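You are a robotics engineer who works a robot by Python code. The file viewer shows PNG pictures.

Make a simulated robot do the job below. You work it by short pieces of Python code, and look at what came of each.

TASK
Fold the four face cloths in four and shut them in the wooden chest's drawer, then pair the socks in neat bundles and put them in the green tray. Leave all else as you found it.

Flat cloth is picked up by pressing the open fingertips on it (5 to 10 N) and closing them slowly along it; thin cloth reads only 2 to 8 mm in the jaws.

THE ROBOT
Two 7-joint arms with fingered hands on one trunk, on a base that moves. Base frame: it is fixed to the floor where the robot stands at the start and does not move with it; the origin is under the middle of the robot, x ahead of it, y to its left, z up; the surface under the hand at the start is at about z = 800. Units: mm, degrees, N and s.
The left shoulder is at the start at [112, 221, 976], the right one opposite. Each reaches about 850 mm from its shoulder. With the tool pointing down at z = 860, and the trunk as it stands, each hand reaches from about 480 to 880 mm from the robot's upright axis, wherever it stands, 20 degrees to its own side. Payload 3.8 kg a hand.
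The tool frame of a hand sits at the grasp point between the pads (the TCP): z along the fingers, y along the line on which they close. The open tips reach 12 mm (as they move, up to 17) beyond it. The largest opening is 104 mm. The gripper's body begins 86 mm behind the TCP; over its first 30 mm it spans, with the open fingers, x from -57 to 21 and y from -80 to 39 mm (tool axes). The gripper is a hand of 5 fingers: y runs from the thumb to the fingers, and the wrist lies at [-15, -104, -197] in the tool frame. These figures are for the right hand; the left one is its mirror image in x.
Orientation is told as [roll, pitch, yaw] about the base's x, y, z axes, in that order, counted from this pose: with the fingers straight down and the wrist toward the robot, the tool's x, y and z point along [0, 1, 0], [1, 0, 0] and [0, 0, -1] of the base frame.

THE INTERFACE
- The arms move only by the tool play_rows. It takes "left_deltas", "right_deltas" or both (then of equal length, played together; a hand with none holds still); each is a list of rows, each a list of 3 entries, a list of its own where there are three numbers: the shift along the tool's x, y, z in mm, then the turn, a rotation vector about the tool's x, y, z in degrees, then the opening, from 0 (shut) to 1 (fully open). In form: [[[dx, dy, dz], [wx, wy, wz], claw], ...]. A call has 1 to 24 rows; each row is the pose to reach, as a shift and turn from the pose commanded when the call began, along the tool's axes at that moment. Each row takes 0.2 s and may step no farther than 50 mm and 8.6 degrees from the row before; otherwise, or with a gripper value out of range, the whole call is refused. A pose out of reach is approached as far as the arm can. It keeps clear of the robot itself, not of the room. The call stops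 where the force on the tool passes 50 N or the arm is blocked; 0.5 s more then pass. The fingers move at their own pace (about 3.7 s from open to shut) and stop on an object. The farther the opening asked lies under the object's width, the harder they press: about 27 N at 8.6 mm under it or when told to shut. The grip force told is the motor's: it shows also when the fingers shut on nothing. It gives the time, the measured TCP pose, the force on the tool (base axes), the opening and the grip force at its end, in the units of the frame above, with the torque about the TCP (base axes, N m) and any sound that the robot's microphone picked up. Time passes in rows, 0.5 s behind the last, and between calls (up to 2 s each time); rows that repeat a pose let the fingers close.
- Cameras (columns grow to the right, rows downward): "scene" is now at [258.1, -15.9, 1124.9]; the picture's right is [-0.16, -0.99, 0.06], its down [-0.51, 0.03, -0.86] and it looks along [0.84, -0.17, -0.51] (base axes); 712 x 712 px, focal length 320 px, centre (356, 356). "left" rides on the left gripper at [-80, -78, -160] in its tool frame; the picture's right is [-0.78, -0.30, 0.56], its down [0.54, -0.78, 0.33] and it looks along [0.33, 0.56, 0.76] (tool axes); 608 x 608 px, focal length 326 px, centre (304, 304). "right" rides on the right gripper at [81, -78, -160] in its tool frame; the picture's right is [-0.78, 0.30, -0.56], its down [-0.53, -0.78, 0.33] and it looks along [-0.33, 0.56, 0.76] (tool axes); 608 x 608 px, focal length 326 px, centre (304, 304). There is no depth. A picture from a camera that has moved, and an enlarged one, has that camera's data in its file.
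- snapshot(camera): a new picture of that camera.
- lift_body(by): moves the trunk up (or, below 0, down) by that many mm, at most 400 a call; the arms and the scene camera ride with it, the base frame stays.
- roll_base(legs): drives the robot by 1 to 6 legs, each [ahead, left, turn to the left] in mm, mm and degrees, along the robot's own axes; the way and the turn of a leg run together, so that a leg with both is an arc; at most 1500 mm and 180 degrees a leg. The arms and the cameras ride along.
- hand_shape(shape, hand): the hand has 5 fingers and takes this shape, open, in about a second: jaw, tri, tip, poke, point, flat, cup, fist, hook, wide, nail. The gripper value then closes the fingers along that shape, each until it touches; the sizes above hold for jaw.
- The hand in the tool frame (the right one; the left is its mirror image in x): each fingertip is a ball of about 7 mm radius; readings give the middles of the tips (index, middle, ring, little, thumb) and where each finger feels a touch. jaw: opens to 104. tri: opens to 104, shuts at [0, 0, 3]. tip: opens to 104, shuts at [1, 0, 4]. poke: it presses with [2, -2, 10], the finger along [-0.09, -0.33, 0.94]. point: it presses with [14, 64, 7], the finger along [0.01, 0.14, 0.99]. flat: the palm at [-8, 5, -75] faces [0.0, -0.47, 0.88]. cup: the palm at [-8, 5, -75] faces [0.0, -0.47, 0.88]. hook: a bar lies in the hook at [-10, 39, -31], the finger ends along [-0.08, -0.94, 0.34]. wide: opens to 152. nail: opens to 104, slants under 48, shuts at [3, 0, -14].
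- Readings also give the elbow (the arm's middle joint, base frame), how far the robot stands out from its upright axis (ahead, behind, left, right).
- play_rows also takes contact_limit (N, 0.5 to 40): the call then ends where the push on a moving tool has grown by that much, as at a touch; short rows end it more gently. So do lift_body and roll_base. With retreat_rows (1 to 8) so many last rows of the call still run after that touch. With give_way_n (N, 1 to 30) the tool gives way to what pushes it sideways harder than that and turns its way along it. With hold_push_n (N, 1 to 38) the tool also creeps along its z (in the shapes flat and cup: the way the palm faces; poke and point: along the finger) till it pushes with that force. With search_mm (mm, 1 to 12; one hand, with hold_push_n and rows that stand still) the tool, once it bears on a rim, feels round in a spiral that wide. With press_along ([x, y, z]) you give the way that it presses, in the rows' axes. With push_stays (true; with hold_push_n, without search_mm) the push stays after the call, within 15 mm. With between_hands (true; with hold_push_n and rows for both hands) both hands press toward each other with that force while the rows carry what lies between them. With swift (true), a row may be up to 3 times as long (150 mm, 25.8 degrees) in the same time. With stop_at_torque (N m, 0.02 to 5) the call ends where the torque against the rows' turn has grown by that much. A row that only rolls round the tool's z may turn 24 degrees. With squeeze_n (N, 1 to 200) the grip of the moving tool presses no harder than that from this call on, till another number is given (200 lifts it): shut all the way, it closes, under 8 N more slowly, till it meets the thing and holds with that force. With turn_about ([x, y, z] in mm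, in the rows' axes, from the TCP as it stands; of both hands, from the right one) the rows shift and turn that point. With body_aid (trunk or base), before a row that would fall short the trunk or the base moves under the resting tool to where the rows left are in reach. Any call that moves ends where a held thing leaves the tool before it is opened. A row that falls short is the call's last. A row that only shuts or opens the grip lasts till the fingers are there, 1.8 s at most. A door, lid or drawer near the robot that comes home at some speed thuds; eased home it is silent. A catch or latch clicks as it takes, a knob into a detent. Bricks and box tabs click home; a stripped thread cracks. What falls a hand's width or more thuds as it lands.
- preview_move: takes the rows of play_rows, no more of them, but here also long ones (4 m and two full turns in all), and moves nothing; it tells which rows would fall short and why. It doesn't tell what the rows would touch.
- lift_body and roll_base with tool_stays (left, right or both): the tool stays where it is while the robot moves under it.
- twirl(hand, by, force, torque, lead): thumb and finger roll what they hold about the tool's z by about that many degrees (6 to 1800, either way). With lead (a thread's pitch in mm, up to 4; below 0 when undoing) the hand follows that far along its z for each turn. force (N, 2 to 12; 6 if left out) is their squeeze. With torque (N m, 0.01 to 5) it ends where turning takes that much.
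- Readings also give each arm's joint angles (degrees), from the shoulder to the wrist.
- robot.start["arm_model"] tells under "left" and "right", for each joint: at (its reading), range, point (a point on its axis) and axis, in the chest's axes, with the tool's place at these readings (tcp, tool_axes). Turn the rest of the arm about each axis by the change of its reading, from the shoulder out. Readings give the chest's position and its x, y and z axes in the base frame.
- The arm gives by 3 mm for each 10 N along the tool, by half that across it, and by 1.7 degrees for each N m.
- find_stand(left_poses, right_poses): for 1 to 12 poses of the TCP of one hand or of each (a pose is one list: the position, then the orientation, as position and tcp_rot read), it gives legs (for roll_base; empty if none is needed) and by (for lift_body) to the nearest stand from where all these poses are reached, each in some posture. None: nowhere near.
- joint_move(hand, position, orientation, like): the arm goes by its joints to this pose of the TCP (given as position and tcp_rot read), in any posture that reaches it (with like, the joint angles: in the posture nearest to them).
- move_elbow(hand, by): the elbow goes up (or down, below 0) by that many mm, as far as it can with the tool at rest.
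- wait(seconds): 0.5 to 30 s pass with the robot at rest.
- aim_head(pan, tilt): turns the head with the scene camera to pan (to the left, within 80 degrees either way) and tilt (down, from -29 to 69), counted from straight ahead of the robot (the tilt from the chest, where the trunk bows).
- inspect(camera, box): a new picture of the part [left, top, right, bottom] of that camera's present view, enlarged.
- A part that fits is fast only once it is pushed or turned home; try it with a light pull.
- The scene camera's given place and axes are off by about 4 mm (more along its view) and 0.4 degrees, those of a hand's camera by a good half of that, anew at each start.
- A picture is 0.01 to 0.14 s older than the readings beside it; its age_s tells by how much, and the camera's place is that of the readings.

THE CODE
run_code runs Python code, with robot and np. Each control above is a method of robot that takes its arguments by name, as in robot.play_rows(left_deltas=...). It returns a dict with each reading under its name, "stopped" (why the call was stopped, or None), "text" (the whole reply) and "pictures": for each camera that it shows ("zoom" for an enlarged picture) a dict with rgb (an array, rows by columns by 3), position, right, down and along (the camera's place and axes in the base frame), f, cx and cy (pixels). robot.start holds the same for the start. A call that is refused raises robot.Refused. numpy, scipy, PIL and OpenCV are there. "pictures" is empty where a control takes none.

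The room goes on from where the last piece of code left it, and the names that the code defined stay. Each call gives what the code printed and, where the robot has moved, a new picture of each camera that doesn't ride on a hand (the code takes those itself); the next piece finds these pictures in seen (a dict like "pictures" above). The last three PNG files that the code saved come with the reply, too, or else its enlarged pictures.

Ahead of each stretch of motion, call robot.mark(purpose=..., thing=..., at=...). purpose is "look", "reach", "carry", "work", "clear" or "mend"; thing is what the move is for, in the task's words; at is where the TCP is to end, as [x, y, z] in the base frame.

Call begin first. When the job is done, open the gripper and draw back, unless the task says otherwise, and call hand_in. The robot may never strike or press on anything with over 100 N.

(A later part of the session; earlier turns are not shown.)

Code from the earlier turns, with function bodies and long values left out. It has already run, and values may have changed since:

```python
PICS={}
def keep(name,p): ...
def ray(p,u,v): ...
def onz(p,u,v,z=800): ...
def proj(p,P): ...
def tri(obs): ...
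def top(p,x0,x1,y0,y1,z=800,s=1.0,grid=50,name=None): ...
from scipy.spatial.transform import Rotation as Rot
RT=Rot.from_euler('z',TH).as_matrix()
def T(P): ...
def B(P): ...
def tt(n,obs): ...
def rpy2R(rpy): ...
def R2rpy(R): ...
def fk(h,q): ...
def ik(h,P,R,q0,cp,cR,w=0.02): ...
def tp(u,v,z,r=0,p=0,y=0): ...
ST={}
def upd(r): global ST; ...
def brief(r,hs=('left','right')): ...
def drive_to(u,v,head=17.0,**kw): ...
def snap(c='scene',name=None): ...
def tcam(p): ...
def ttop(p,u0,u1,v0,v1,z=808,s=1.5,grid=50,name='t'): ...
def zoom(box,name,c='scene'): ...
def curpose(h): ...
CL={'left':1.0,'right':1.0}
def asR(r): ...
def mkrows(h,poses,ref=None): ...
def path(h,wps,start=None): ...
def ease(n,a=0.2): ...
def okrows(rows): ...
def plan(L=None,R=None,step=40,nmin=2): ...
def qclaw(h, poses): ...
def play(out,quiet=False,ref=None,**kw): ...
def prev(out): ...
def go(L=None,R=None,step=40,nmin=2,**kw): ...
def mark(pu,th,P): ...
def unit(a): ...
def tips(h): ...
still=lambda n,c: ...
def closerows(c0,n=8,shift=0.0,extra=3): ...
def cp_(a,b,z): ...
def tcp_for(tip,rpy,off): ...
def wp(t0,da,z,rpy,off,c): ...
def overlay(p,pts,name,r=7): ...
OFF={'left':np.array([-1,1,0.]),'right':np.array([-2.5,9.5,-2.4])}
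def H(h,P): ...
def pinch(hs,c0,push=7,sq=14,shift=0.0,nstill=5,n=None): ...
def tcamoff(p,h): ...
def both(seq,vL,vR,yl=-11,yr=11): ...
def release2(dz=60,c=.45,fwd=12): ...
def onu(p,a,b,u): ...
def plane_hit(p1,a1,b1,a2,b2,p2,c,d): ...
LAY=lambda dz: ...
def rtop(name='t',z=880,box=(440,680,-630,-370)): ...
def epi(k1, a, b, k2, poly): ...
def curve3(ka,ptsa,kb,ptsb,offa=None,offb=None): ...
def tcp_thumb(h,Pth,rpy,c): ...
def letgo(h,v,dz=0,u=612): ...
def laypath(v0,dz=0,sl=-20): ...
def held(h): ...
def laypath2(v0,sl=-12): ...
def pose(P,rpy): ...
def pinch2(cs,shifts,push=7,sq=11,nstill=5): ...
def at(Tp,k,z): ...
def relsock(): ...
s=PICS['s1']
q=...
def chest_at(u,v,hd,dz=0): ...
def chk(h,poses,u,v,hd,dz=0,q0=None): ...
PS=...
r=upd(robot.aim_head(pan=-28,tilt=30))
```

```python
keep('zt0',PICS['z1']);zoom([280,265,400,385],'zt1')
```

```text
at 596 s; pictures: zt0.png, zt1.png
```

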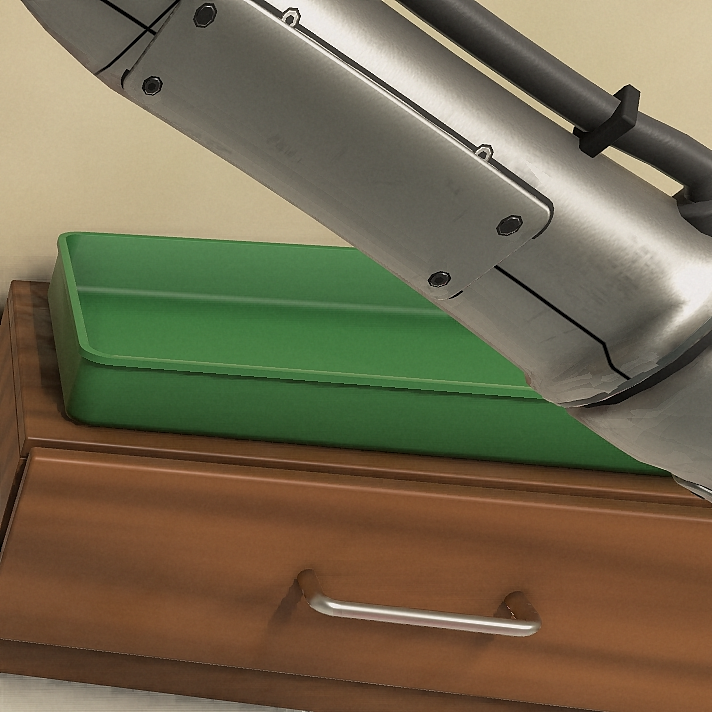

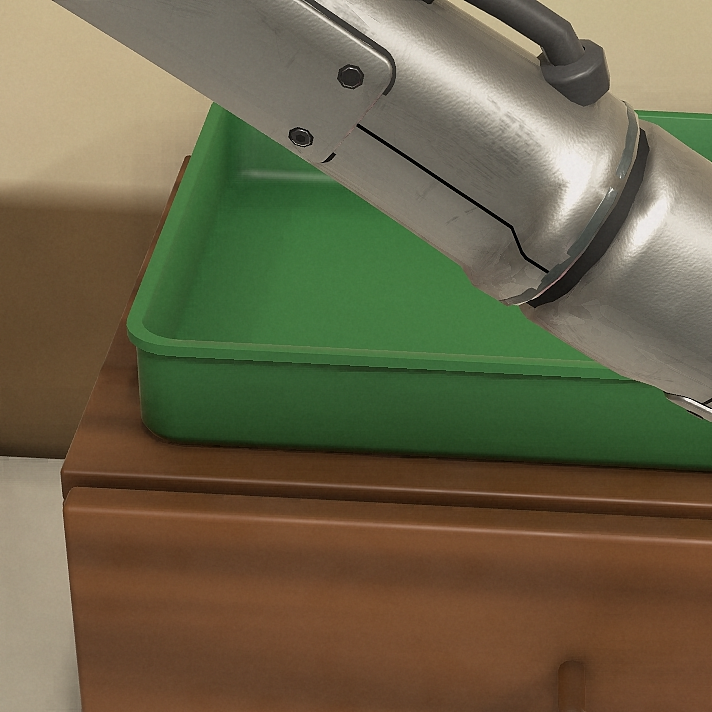

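```python
tt('rim NL',[('zt0',88,353),('zt1',137,335)]);tt('top NL',[('zt0',24,438),('zt1',62,472)]);tt('top FL',[('zt0',10,282),('zt1',188,157)]);tt('floor FL',[('zt0',80,289),('zt1',240,175)])
p=PICS['zt1'];print(T(onz(p,400,358,1036)),T(onz(p,400,453,992)),T(onz(p,680,114,1036)),T(onz(p,300,177,996)))
U=752
def sockpath(vt,pre):
    W=[(H('right',P),rp_,0) for P,rp_ in pre]
    W+=[(H('right',[U,vt+dv,994+h]),[-30,-2,90],0) for dv,h in [(70,185),(10,160),(-55,128),(-105,95),(-135,73)]]
    return W
W=sockpath(-405,[([560,-80,1235],[-30,-2,98]),([715,-200,1250],[-30,-2,91])])
pln=plan(R=W,step=30);r=prev(pln)
```

```text
rim NL [ 688.5 -162.4 1029.7] [0.4 0.4]
top NL [ 667.8 -136.   983. ] [0.5 0.5]
top FL [ 961.3 -139.   982.5] [0.7 0.7]
floor FL [ 866.7 -178.  1012.7] [2.3 2.3]
[ 668.9 -258.2 1036. ] [ 677.2 -258.9  992. ] [ 911.3 -372.7 1036. ] [ 911.5 -199.4  996. ]
preview: every row is in reach
right fingertips at the last pose, as now bent (base frame): [[864.0, -277.0, 1059.0], [878.0, -272.0, 1068.0], [892.0, -271.0, 1078.0], [898.0, -269.0, 1097.0], [872.0, -295.0, 1062.0]]
at 596 s; pictures: scene
```

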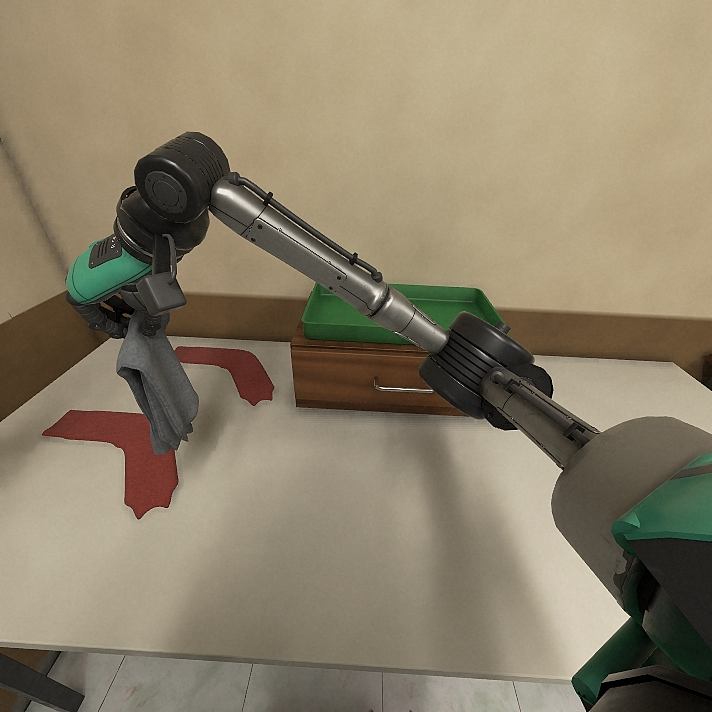

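```python
U=756;Z0=991
def sockpath(vt,pre):
    W=[(H('right',P),rp_,0) for P,rp_ in pre]
    W+=[(H('right',[U,vt+dv,Z0+h]),[-30,-2,90],0) for dv,h in [(70,185),(10,160),(-55,128),(-105,95),(-135,73)]]
    return W
W=sockpath(-405,[([560,-80,1235],[-30,-2,98]),([720,-200,1250],[-30,-2,91])])
mark('carry','grey socks',W[-1][0])
pln=plan(R=W,step=28);r=prev(pln)
if 'every row' in r['text']:
    r=play(pln)
    snap('right','r1');zoom([340,230,520,380],'z1')
```

```text
preview: every row is in reach
right fingertips at the last pose, as now bent (base frame): [[868.0, -276.0, 1056.0], [882.0, -271.0, 1065.0], [896.0, -270.0, 1075.0], [902.0, -268.0, 1094.0], [876.0, -294.0, 1059.0]]
t 604.3 stopped: None
  R uvz [ 752.5 -529.7 1061.9] rpy [-29.7  -1.9  89.8] F [ 0.2  0.2 -0.1] op 14.3 gf 9.7 q [ 66  62 -25  48  91 -79 -95]
   > right joints allow a turn about the tool's z of: [50.0, -20.0]
at 604 s; pictures: scene, r1.png, z1.png
```

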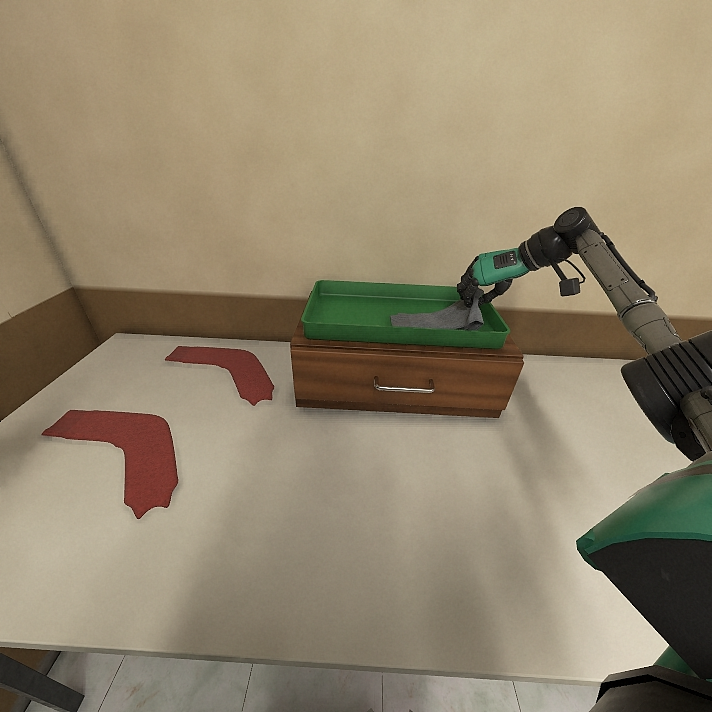

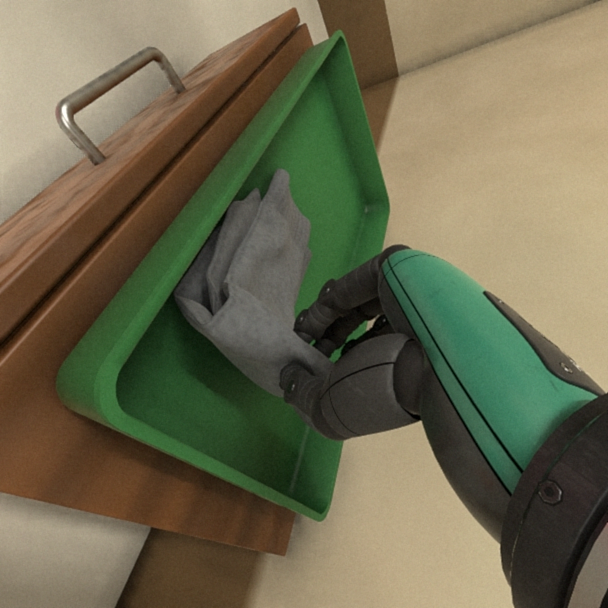

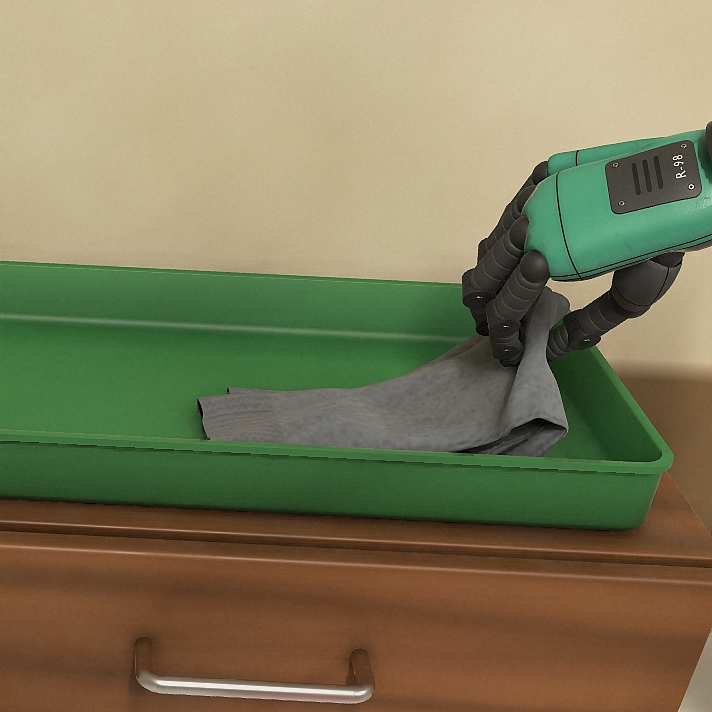

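```python
zoom([160,150,360,350],'rz','right');rr=tcamoff(PICS['rz'],'right');z=PICS['z1']
print(T(onz(z,198,400,1003)),T(onz(z,208,438,1003)),T(onz(z,228,389,997)))
ttop(rr,660,860,-600,-340,z=1000,s=3,grid=20,name='t1');ttop(z,660,860,-600,-340,z=1000,s=3,grid=20,name='t2')
```

```text
[ 784.5 -356.6 1003. ] [ 736.5 -359.7 1003. ] [ 813.8 -377.9  997. ]
at 604 s; pictures: rz.png, t1.png, t2.png
```

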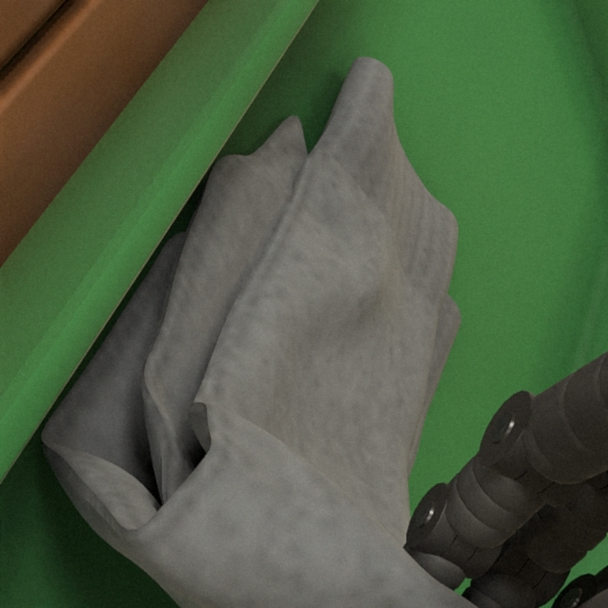

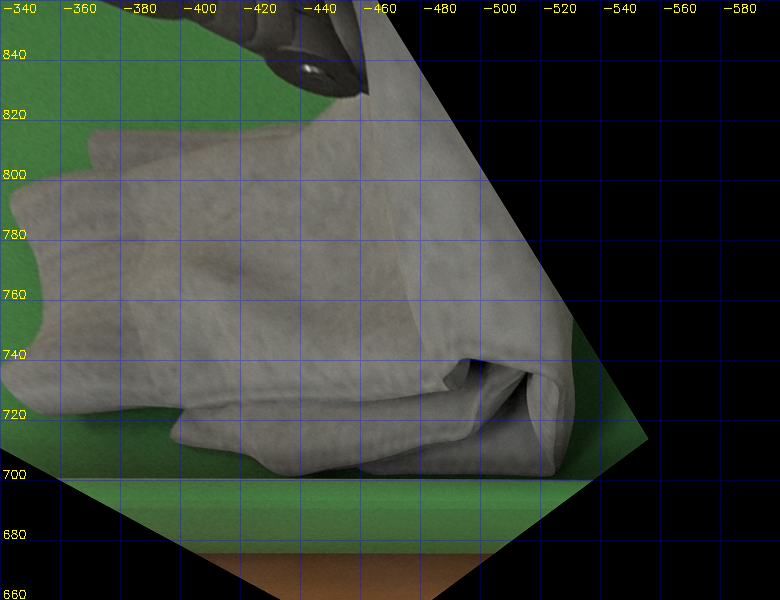

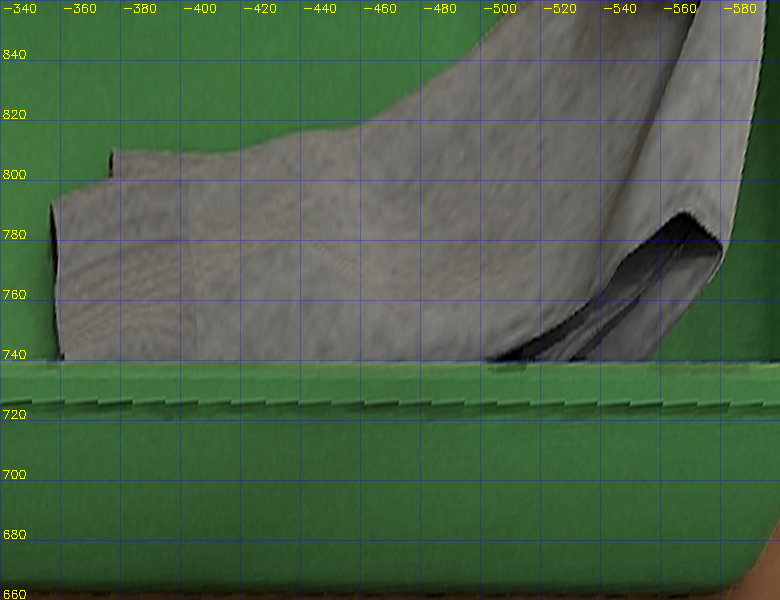

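```python
def backpath(vf):
    return [(H('right',[U,vf+dv,Z0+h]),[-30,p_,90],0) for dv,h,p_ in [(-115,73,2),(-75,67,7),(-35,55,12),(0,43,16)]]
W=backpath(-390);mark('work','grey socks',W[-1][0])
pln=plan(R=W,step=20);r=prev(pln)
if 'every row' in r['text']:
    r=play(pln)
    snap('right','r1');zoom([340,230,520,380],'z1');zoom([120,250,400,530],'rz','right')
```

```text
preview: every row is in reach
right fingertips at the last pose, as now bent (base frame): [[825.0, -135.0, 1023.0], [838.0, -128.0, 1031.0], [851.0, -124.0, 1042.0], [856.0, -116.0, 1059.0], [833.0, -151.0, 1032.0]]
t 606.5 stopped: None
  R uvz [ 753.5 -380.5 1032. ] rpy [-30.1  16.   90. ] F [0.1 0.1 0.3] op 14.3 gf 10.1 q [ 72  48 -39  59  67 -76 -76]
   > right joints allow a turn about the tool's z of: [200.0, -30.0]
at 608 s; pictures: scene, r1.png, z1.png, rz.png
```

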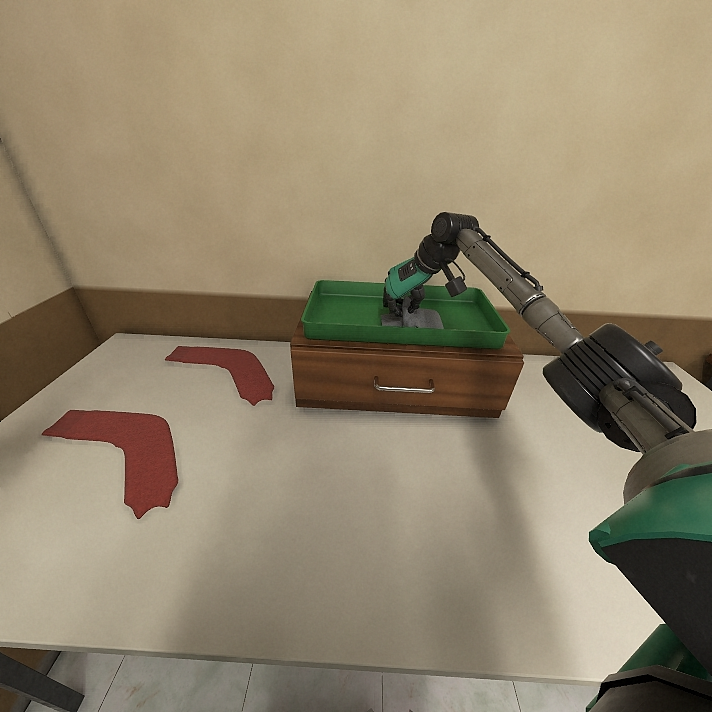

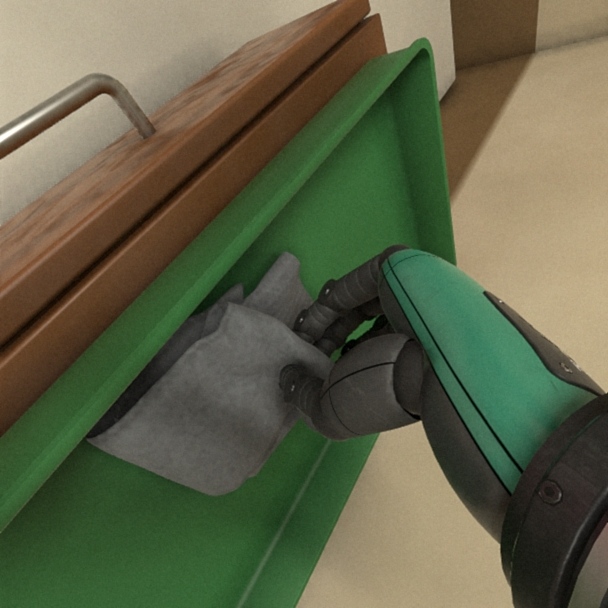

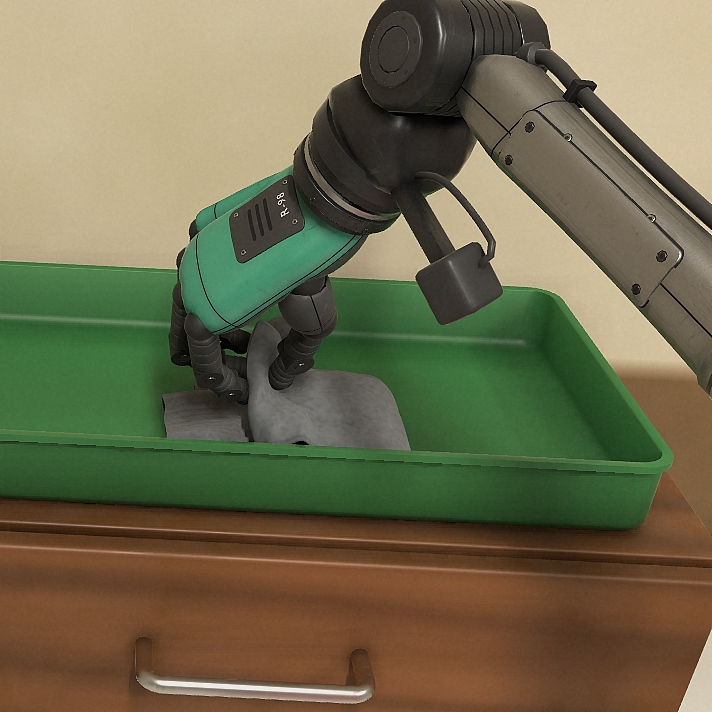

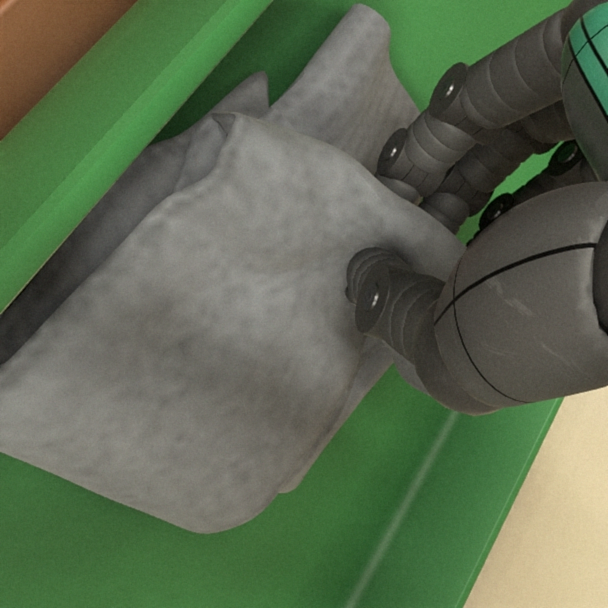

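```python
def relbundle():
    P,Ra=curpose('right');out={'right':[]}
    for dv,dz,c in [(3,0,.19),(8,0,.25),(14,0,.31),(22,1,.37),(30,3,.41),(36,8,.45),(40,20,.45),(42,42,.45),(42,70,.45),(42,84,.45)]:
        out['right'].append((P+[-dz*.25,dv,dz],Ra,c))
    return play(out)
mark('clear','grey socks',curpose('right')[0]+[-21,42,84])
r=relbundle()
snap('right','r1');zoom([340,230,520,380],'z1');zoom([80,300,360,580],'rz','right')
ttop(tcamoff(PICS['r1'],'right'),660,880,-560,-280,z=1008,s=3,grid=20,name='t1')
```

```text
t 610.9 stopped: None
  R uvz [ 732.1 -338.7 1116.5] rpy [-30.2  16.   90.1] F [0.1 0.1 0. ] op 46.8 gf 0.0 q [ 82  45 -41  61  66 -84 -69]
   > right joints allow a turn about the tool's z of: [190.0, -30.0]
at 611 s; pictures: scene, z1.png, rz.png, t1.png
```

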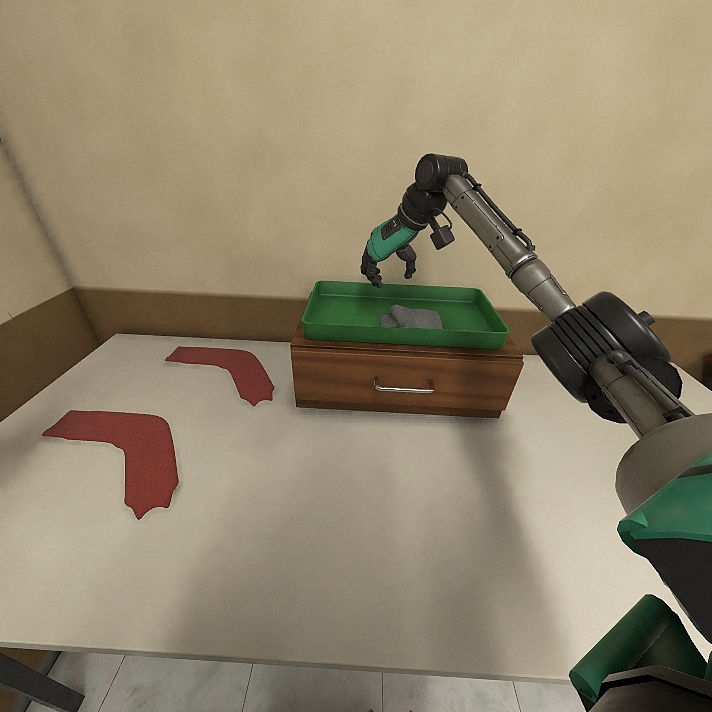

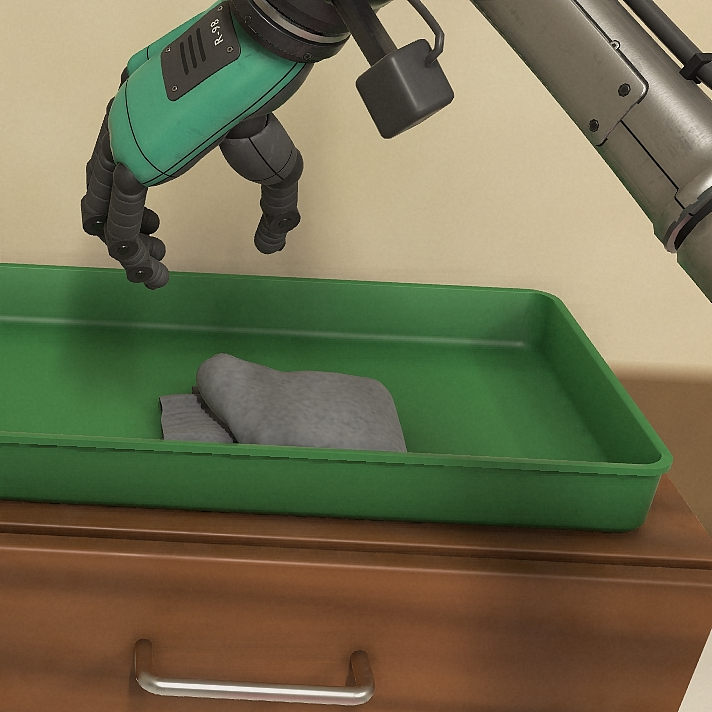

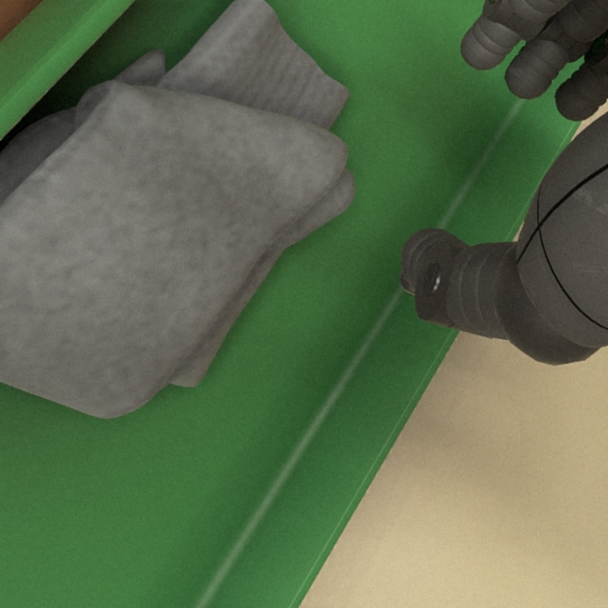

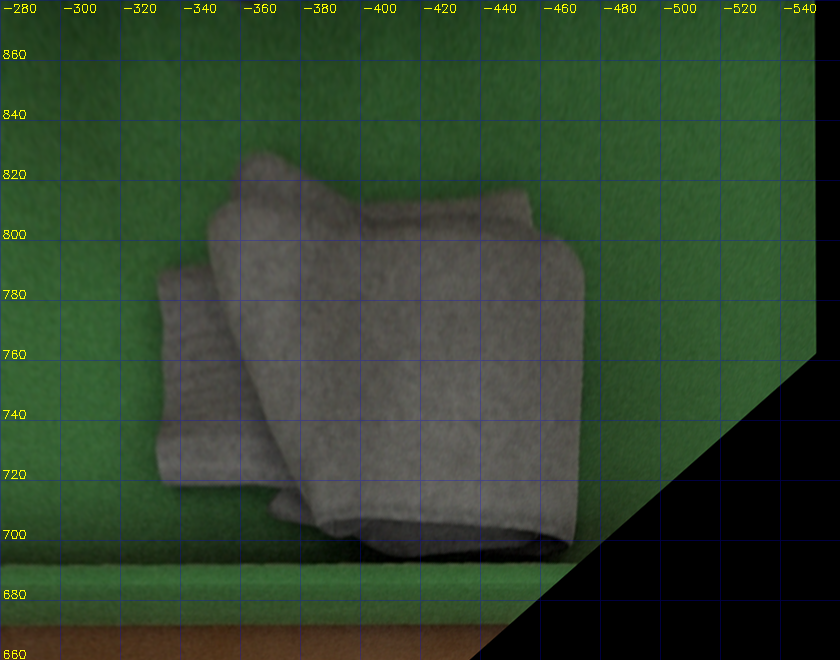

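```python
mark('reach','red socks',[505,-68,960])
pln=plan(R=[([640,-270,1135],[-22,5,80],.3),([520,-140,1115],[-8,-10,60],0),([432,-55,1085],[0,-20,48],0)],L=[([372,292,985],[0,-12,22],.3),([365,285,995],[0,-25,26],0)],step=42)
r=prev(pln)
if 'every row' in r['text']:
    r=play(pln,squeeze_n=12)
    r=drive_to(-25,-48,head=17);r=upd(robot.lift_body(by=-125));brief(r)
    r=upd(robot.aim_head(pan=10,tilt=26));print(T(ST['chest position']),T(ST['left_elbow']),T(ST['right_elbow']))
    snap('left','l1');snap('right','r1')
```

```text
preview: every row is in reach
left fingertips at the last pose, as now bent (base frame): [[296.0, 400.0, 1008.0], [283.0, 413.0, 1008.0], [272.0, 424.0, 1012.0], [260.0, 432.0, 1023.0], [240.0, 356.0, 976.0]]
right fingertips at the last pose, as now bent (base frame): [[436.0, 103.0, 1091.0], [451.0, 96.0, 1091.0], [467.0, 88.0, 1095.0], [479.0, 80.0, 1107.0], [417.0, 48.0, 1071.0]]
t 613.8 stopped: None
  L uvz [364.6 285.1 994.8] rpy [  0.1 -24.7  25.7] F [0.2 0.7 0.2] op 0.0 gf 3.2 q [ 36  48 -22  98  35 -49  22]
  R uvz [ 431.6  -55.  1084.6] rpy [ -0.1 -20.1  48.2] F [ 0.3 -0.1  0. ] op 0.0 gf 3.1 q [ 60  29 -48 118  28 -82  43]
   > left joints allow a turn about the tool's z of: [130.0, -180.0]
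   > right joints allow a turn about the tool's z of: [50.0, -210.0]
base uv [-26.3 -49.9] 17.2
t 618.3 stopped: None
  L uvz [614.9 265.3 872.7] rpy [  0.  -24.9  -3.6] F [0.2 0.4 0.2] op 0.0 gf 3.2 q [ 34  47 -10 109  34 -56  20]
  R uvz [506.1 -64.1 962.3] rpy [ -0.1 -20.2  18.8] F [ 0.3 -0.1  0. ] op 0.0 gf 3.1 q [ 56  18 -36 126  18 -94  33]
[  13.4  -47.8 1076.8] [146.6 383.8 886.9] [ 261.7 -343.6  876.1]
at 621 s; pictures: scene, l1.png, r1.png
```

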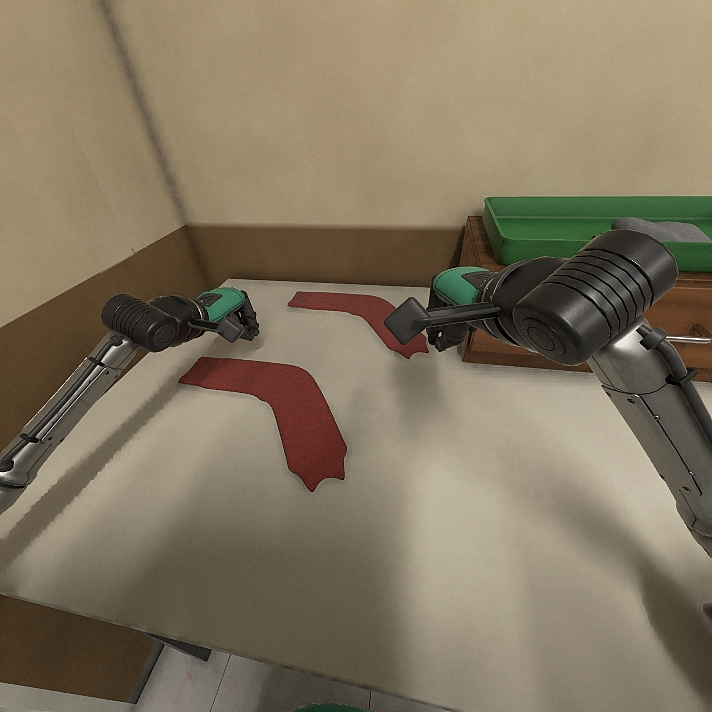

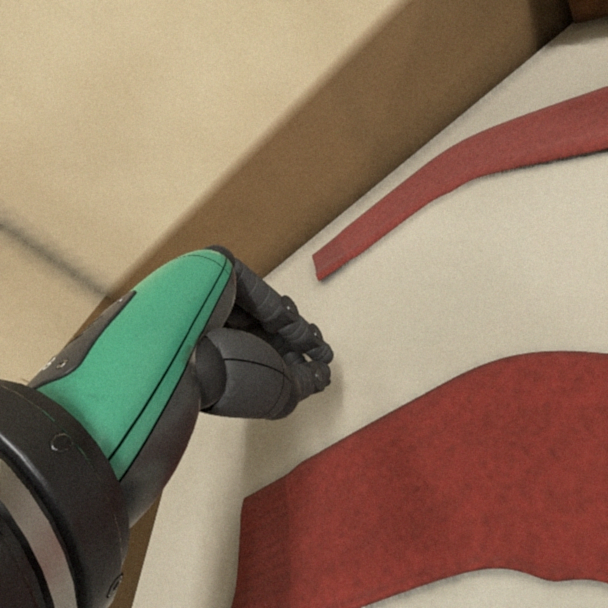

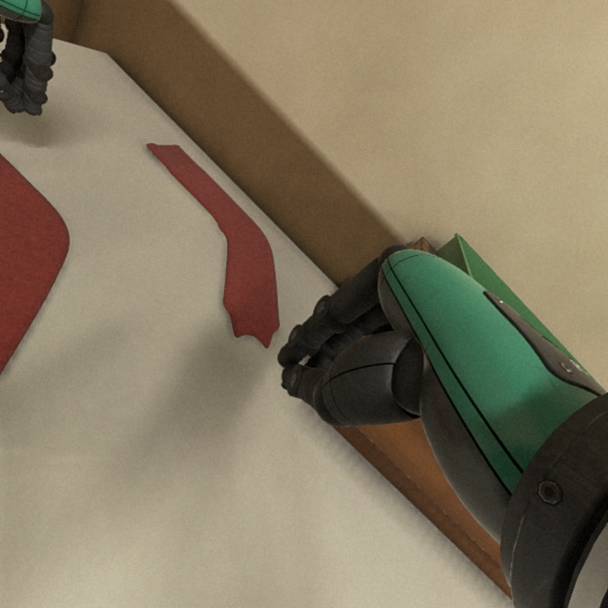

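```python
mark('reach','red socks',curpose('right')[0])
r=upd(robot.move_elbow(hand='right',by=130));print(T(r['right_elbow']),r['stopped'])
r=upd(robot.move_elbow(hand='left',by=100));print(T(r['left_elbow']),r['stopped'])
brief(r)
aL=H('left',[824,212,826]);aR=H('right',[737,-3,826])
rl,rr_=[0,-33,-3],[0,-30,25]
pln=plan(L=[(aL+[-50,5,32],rl,0),(aL+[-3,0,8],rl,0),(aL,rl,0)],R=[(aR+[-80,-12,70],[0,-27,24],0),(aR+[-3,0,8],rr_,0),(aR,rr_,0)],step=36)
r=prev(pln)
```

```text
[ 287.1 -432.9  998.9] None
[145.5 438.6 984. ] None
t 624.2 stopped: None
  L uvz [616.  265.8 870. ] rpy [  0.1 -24.7  -3.7] F [0.2 0.4 0.1] op 0.0 gf 2.1 q [ 52  68 -41 108  37 -43  43]
  R uvz [507.3 -63.8 959.6] rpy [ -0.2 -19.8  18.7] F [ 0.3  0.  -0.1] op 0.0 gf 2.8 q [ 84  40 -63 126  36 -81  59]
preview: every row is in reach
left fingertips at the last pose, as now bent (base frame): [[732.0, 438.0, 825.0], [727.0, 454.0, 825.0], [722.0, 471.0, 829.0], [714.0, 483.0, 840.0], [722.0, 442.0, 821.0]]
right fingertips at the last pose, as now bent (base frame): [[700.0, 229.0, 823.0], [711.0, 215.0, 823.0], [722.0, 201.0, 827.0], [727.0, 188.0, 838.0], [698.0, 218.0, 820.0]]
at 625 s; pictures: scene
```

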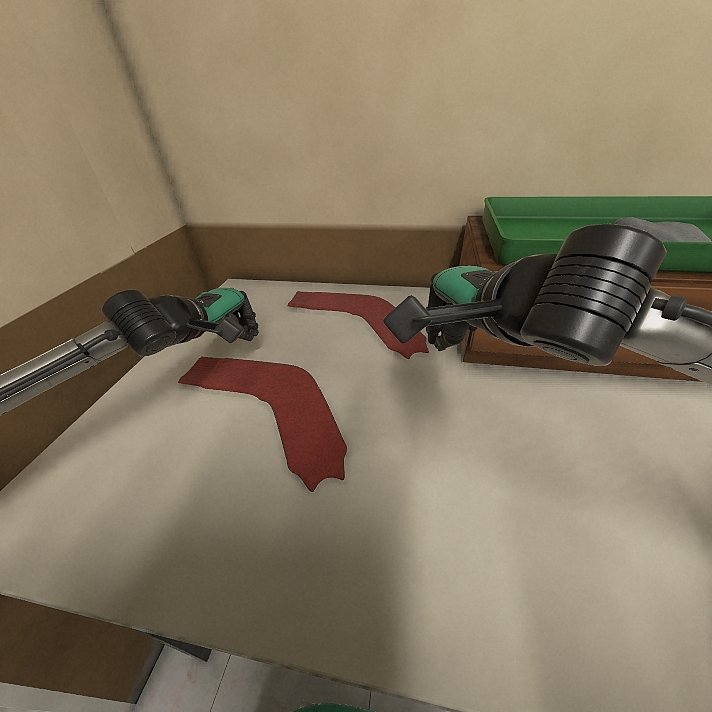

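```python
rl,rr_=[0,-32,-3],[0,-32,25]
aL=H('left',[824,212,825]);aR=H('right',[737,-3,825]);mark('reach','red sock',aL)
pln=plan(L=[(aL+[-50,5,32],rl,0),(aL+[-3,0,8],rl,0),(aL,rl,0)],R=[(aR+[-80,-12,70],[0,-27,24],0),(aR+[-3,0,8],rr_,0),(aR,rr_,0)],step=36)
r=prev(pln)
if 'every row' in r['text']:
    r=play(pln);print(T(r['left_elbow']),T(r['right_elbow']))
    snap('left','l0');snap('right','r0x')
    PL,RL=curpose('left');PR,RR=curpose('right');d=np.array([-112,42,0])
    mark('carry','red sock',PL+d)
    pln=plan(L=[(PL+d,None,0)],R=[(PR+d,None,0)],step=16)
    for h,(P,Ra) in(('left',(PL,RL)),('right',(PR,RR))): pln[h]=[(P,Ra,0)]*4+pln[h]
    r=play(pln,hold_push_n=3.5,press_along=[0,-float(np.sin(np.radians(32))),float(np.cos(np.radians(32)))])
    snap('left','l1');snap('right','r1')
```

```text
preview: every row is in reach
left fingertips at the last pose, as now bent (base frame): [[732.0, 438.0, 824.0], [727.0, 454.0, 824.0], [722.0, 471.0, 827.0], [714.0, 483.0, 839.0], [722.0, 442.0, 820.0]]
right fingertips at the last pose, as now bent (base frame): [[700.0, 229.0, 823.0], [711.0, 215.0, 822.0], [722.0, 201.0, 826.0], [727.0, 187.0, 837.0], [699.0, 218.0, 819.0]]
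t 628.1 stopped: None
  L uvz [822.4 211.1 825.5] rpy [  0.  -31.9  -3.2] F [0.4 0.5 0. ] op 0.0 gf 3.4 q [ 77  25 -51  44  35 -22  21]
  R uvz [734.3   5.6 824.3] rpy [  0.  -32.3  25. ] F [0.2 0.  0. ] op 0.0 gf 3.0 q [ 78  14 -71  64  18 -29  49]
   > left joints allow a turn about the tool's z of: [0.0, -60.0]
   > right joints allow a turn about the tool's z of: [80.0, -10.0]
[303.5 275.3 959. ] [ 320.4 -310.2  952. ]
t 632.2 stopped: None
  L uvz [710.6 253.4 817.1] rpy [  0.  -32.1  -3. ] F [1.  0.2 3.1] op 0.0 gf 12.3 q [ 54  47 -40  85  23 -31  37]
  R uvz [622.3  46.7 814.5] rpy [  0.  -32.4  25. ] F [ 0.9 -0.4  3.7] op 0.0 gf 11.6 q [ 66  18 -68  91   1 -47  57]
   > left joints allow a turn about the tool's z of: [20.0, -150.0]
   > right joints allow a turn about the tool's z of: [130.0, -40.0]
at 632 s; pictures: scene, r0x.png, l1.png, r1.png
```

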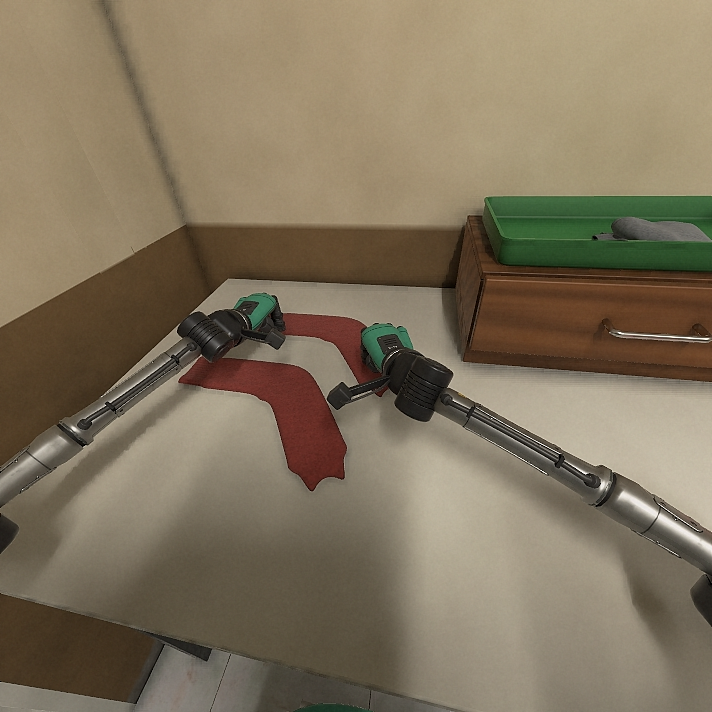

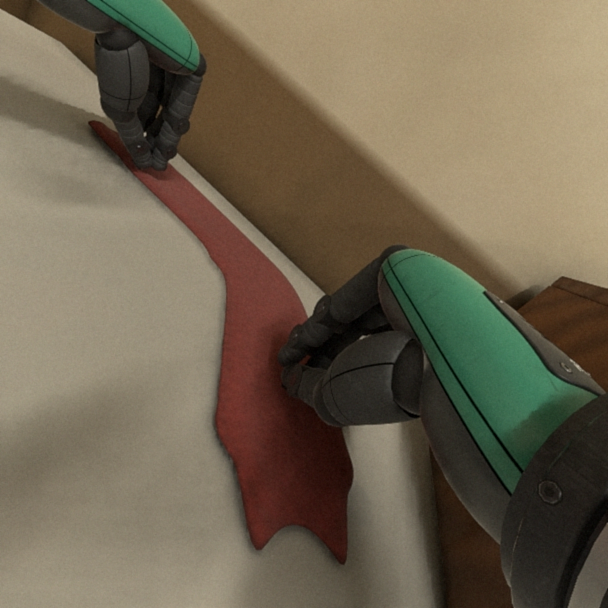

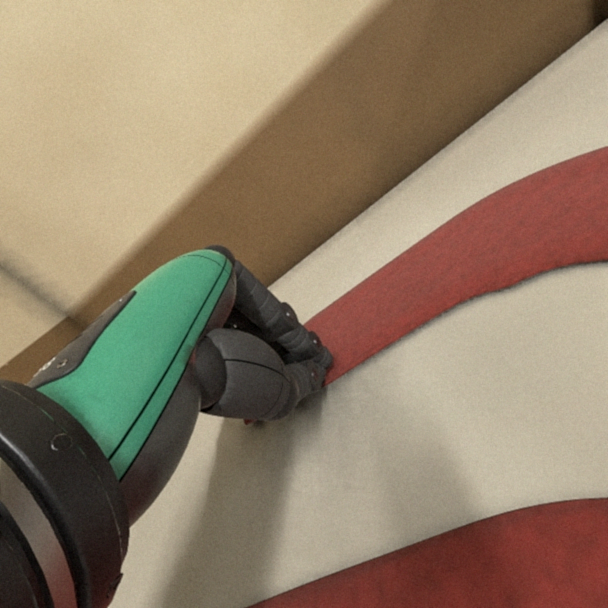

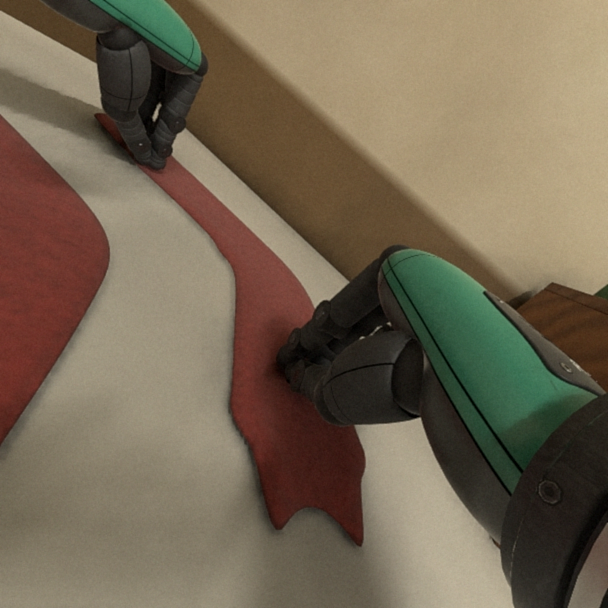

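```python
PL=H('left',[738,251,826]);PR=H('right',[599,21.5,826]);mark('reach','red sock',PL)
cl,cr=curpose('left')[0],curpose('right')[0]
pln=plan(L=[(cl+[2,0,22],[0,-28,-3],.1),(PL+[-8,0,32],[0,-12,0],.4),(PL+[-1,0,14],[0,-3,0],.45),(PL,[0,-3,0],.45)],R=[(cr+[0,0,22],[0,-28,26],.1),(PR+[3,3,32],[0,-11,32],.4),(PR+[0,0,14],[0,-2,33],.45),(PR,[0,-2,33],.45)],step=26)
r=prev(pln)
if 'every row' in r['text']:
    r=play(pln);print(T(r['left_elbow']),T(r['right_elbow']))
    snap('left','l1');snap('right','r1')
    ttop(tcamoff(PICS['r1'],'right'),340,800,-100,400,z=807,s=1.8,grid=20,name='t1')
```

```text
preview: every row is in reach
left fingertips at the last pose, as now bent (base frame): [[635.0, 452.0, 819.0], [630.0, 467.0, 819.0], [623.0, 483.0, 823.0], [621.0, 497.0, 835.0], [627.0, 457.0, 821.0]]
right fingertips at the last pose, as now bent (base frame): [[558.0, 212.0, 817.0], [571.0, 199.0, 817.0], [583.0, 187.0, 821.0], [594.0, 178.0, 833.0], [561.0, 203.0, 820.0]]
t 634.5 stopped: None
  L uvz [737.  251.9 822.9] rpy [-0.1 -3.1  0. ] F [0.1 0.4 0.2] op 45.0 gf 0.1 q [ 80  31 -47  53  47 -60  13]
  R uvz [596.4  31.5 821.6] rpy [ 0.1 -1.8 33.2] F [ 0.4 -0.   0. ] op 45.6 gf 0.1 q [ 81  14 -68  80  47 -66  29]
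   > left joints allow a turn about the tool's z of: [30.0, -60.0]
   > right joints allow a turn about the tool's z of: [90.0, -70.0]
[296.6 306.7 978. ] [ 325.9 -308.7  966. ]
at 635 s; pictures: scene, l1.png, r1.png, t1.png
```

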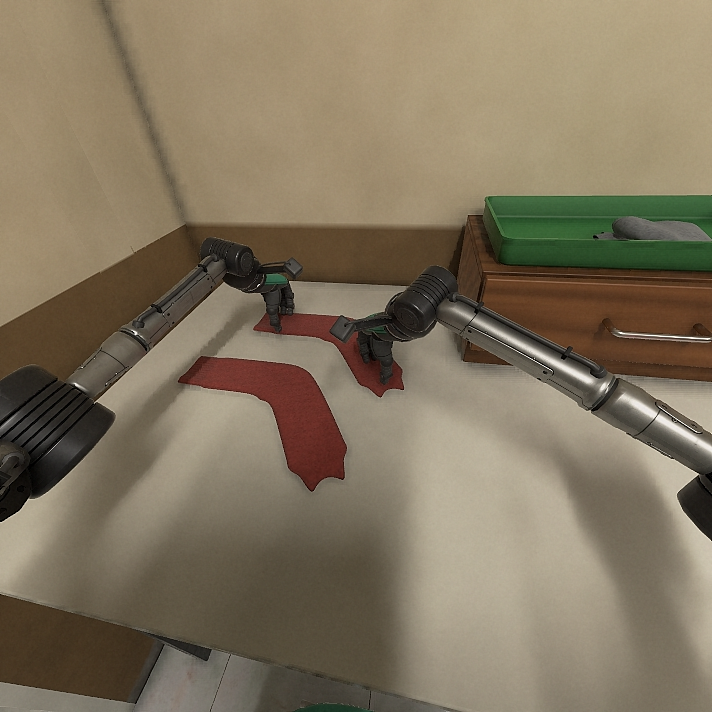

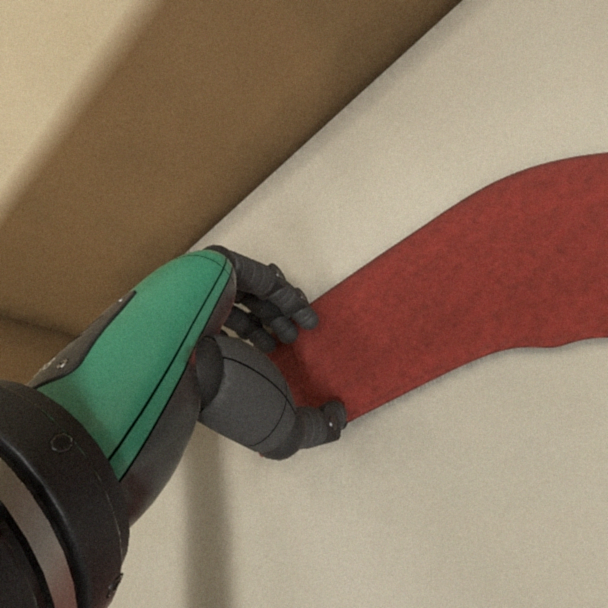

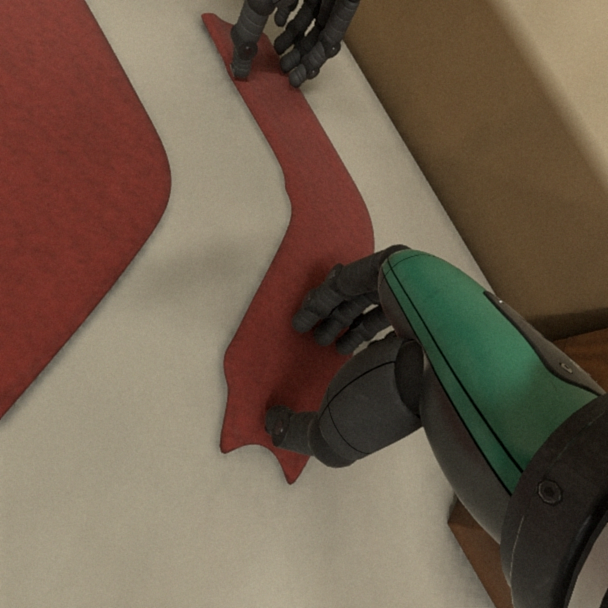

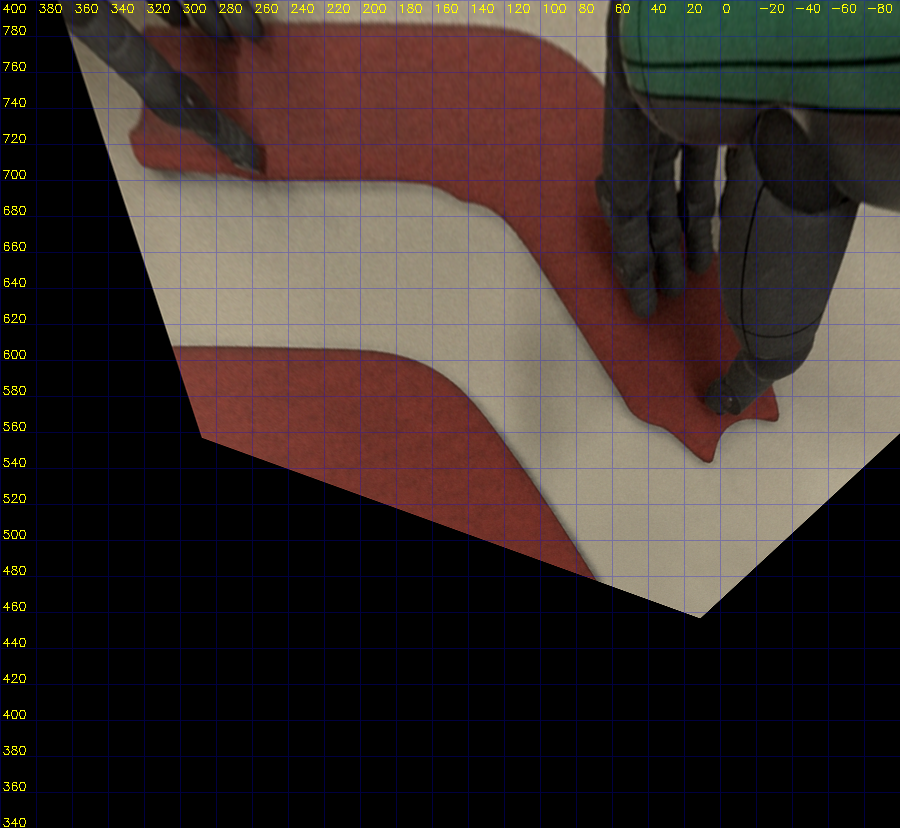

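```python
n=10
rows={'left':[[[0,3,0],[0,0,0],.45]]*4+[[[0,3,0],w,c] for d,w,c in closerows(.45,n,0,2)],'right':[[[0,2,0],[0,0,0],.45]]*4+[[[0,2+d[1],0],w,c] for d,w,c in closerows(.45,n,22,2)]}
r=robot.play_rows(left_deltas=rows['left'],right_deltas=rows['right'],hold_push_n=7,squeeze_n=11);brief(r);CL['left']=CL['right']=0
print(held('left'),held('right'))
GL0,GR0=curpose('left')[0].copy(),curpose('right')[0].copy()
D=np.array([-179,71,0]);TL=GL0+D;TR=GR0+D
if min(held('left'),held('right'))>13:
    mark('carry','red sock',at(TL,26,945))
    def via(G,Tp): return [G+[-3,0,45],np.r_[(G+.35*D)[:2],935],at(Tp,26,948)]
    pln=plan(L=[(P,[0,-3,0],0) for P in via(GL0,TL)],R=[(P,[0,-2,33],0) for P in via(GR0,TR)],step=28)
    r=prev(pln)
    if 'every row' in r['text']:
        r=play(pln,squeeze_n=9);print(held('left'),held('right'),T(r['left_elbow']),T(r['right_elbow']))
snap('left','l1');snap('right','r1')
```

```text
t 638.2 stopped: None
  L uvz [741.1 250.6 815. ] rpy [-0.2 -3.6 -0.1] F [1.1 0.4 8. ] op 13.0 gf 11.3 q [ 79  30 -47  51  47 -58  12]
  R uvz [615.8  45.1 813.5] rpy [ 0.1 -2.2 33.2] F [-0.7 -0.8  6.5] op 13.6 gf 11.5 q [ 82   9 -68  71  47 -63  26]
   > left_mean force: [0.92, 0.43, 7.85]
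   > right_mean force: [-0.79, -0.86, 6.69]
   > left joints allow a turn about the tool's z of: [30.0, -60.0]
   > right joints allow a turn about the tool's z of: [80.0, -60.0]
16.049999999999997 15.55
preview: every row is in reach
left fingertips at the last pose, as now bent (base frame): [[482.0, 465.0, 942.0], [478.0, 481.0, 942.0], [471.0, 497.0, 945.0], [468.0, 511.0, 957.0], [466.0, 465.0, 944.0]]
right fingertips at the last pose, as now bent (base frame): [[412.0, 246.0, 942.0], [426.0, 236.0, 942.0], [437.0, 224.0, 944.0], [450.0, 217.0, 956.0], [407.0, 232.0, 943.0]]
t 641.3 stopped: None
  L uvz [586.1 309.6 944.2] rpy [ 0.1 -2.4  0. ] F [0.4 0.5 0. ] op 8.7 gf 9.1 q [ 70  62 -35  98  61 -79  23]
  R uvz [461.  104.7 943.7] rpy [-0.2 -1.7 32.7] F [ 0.2  0.  -0.1] op 8.7 gf 9.0 q [ 90   6 -66  99  48 -90  49]
   > left joints allow a turn about the tool's z of: [100.0, -140.0]
   > right joints allow a turn about the tool's z of: [90.0, -120.0]
15.7 13.700000000000001 [ 189.4  424.3 1003.1] [ 340.9 -269.4 1011. ]
at 642 s; pictures: scene, l1.png, r1.png
```

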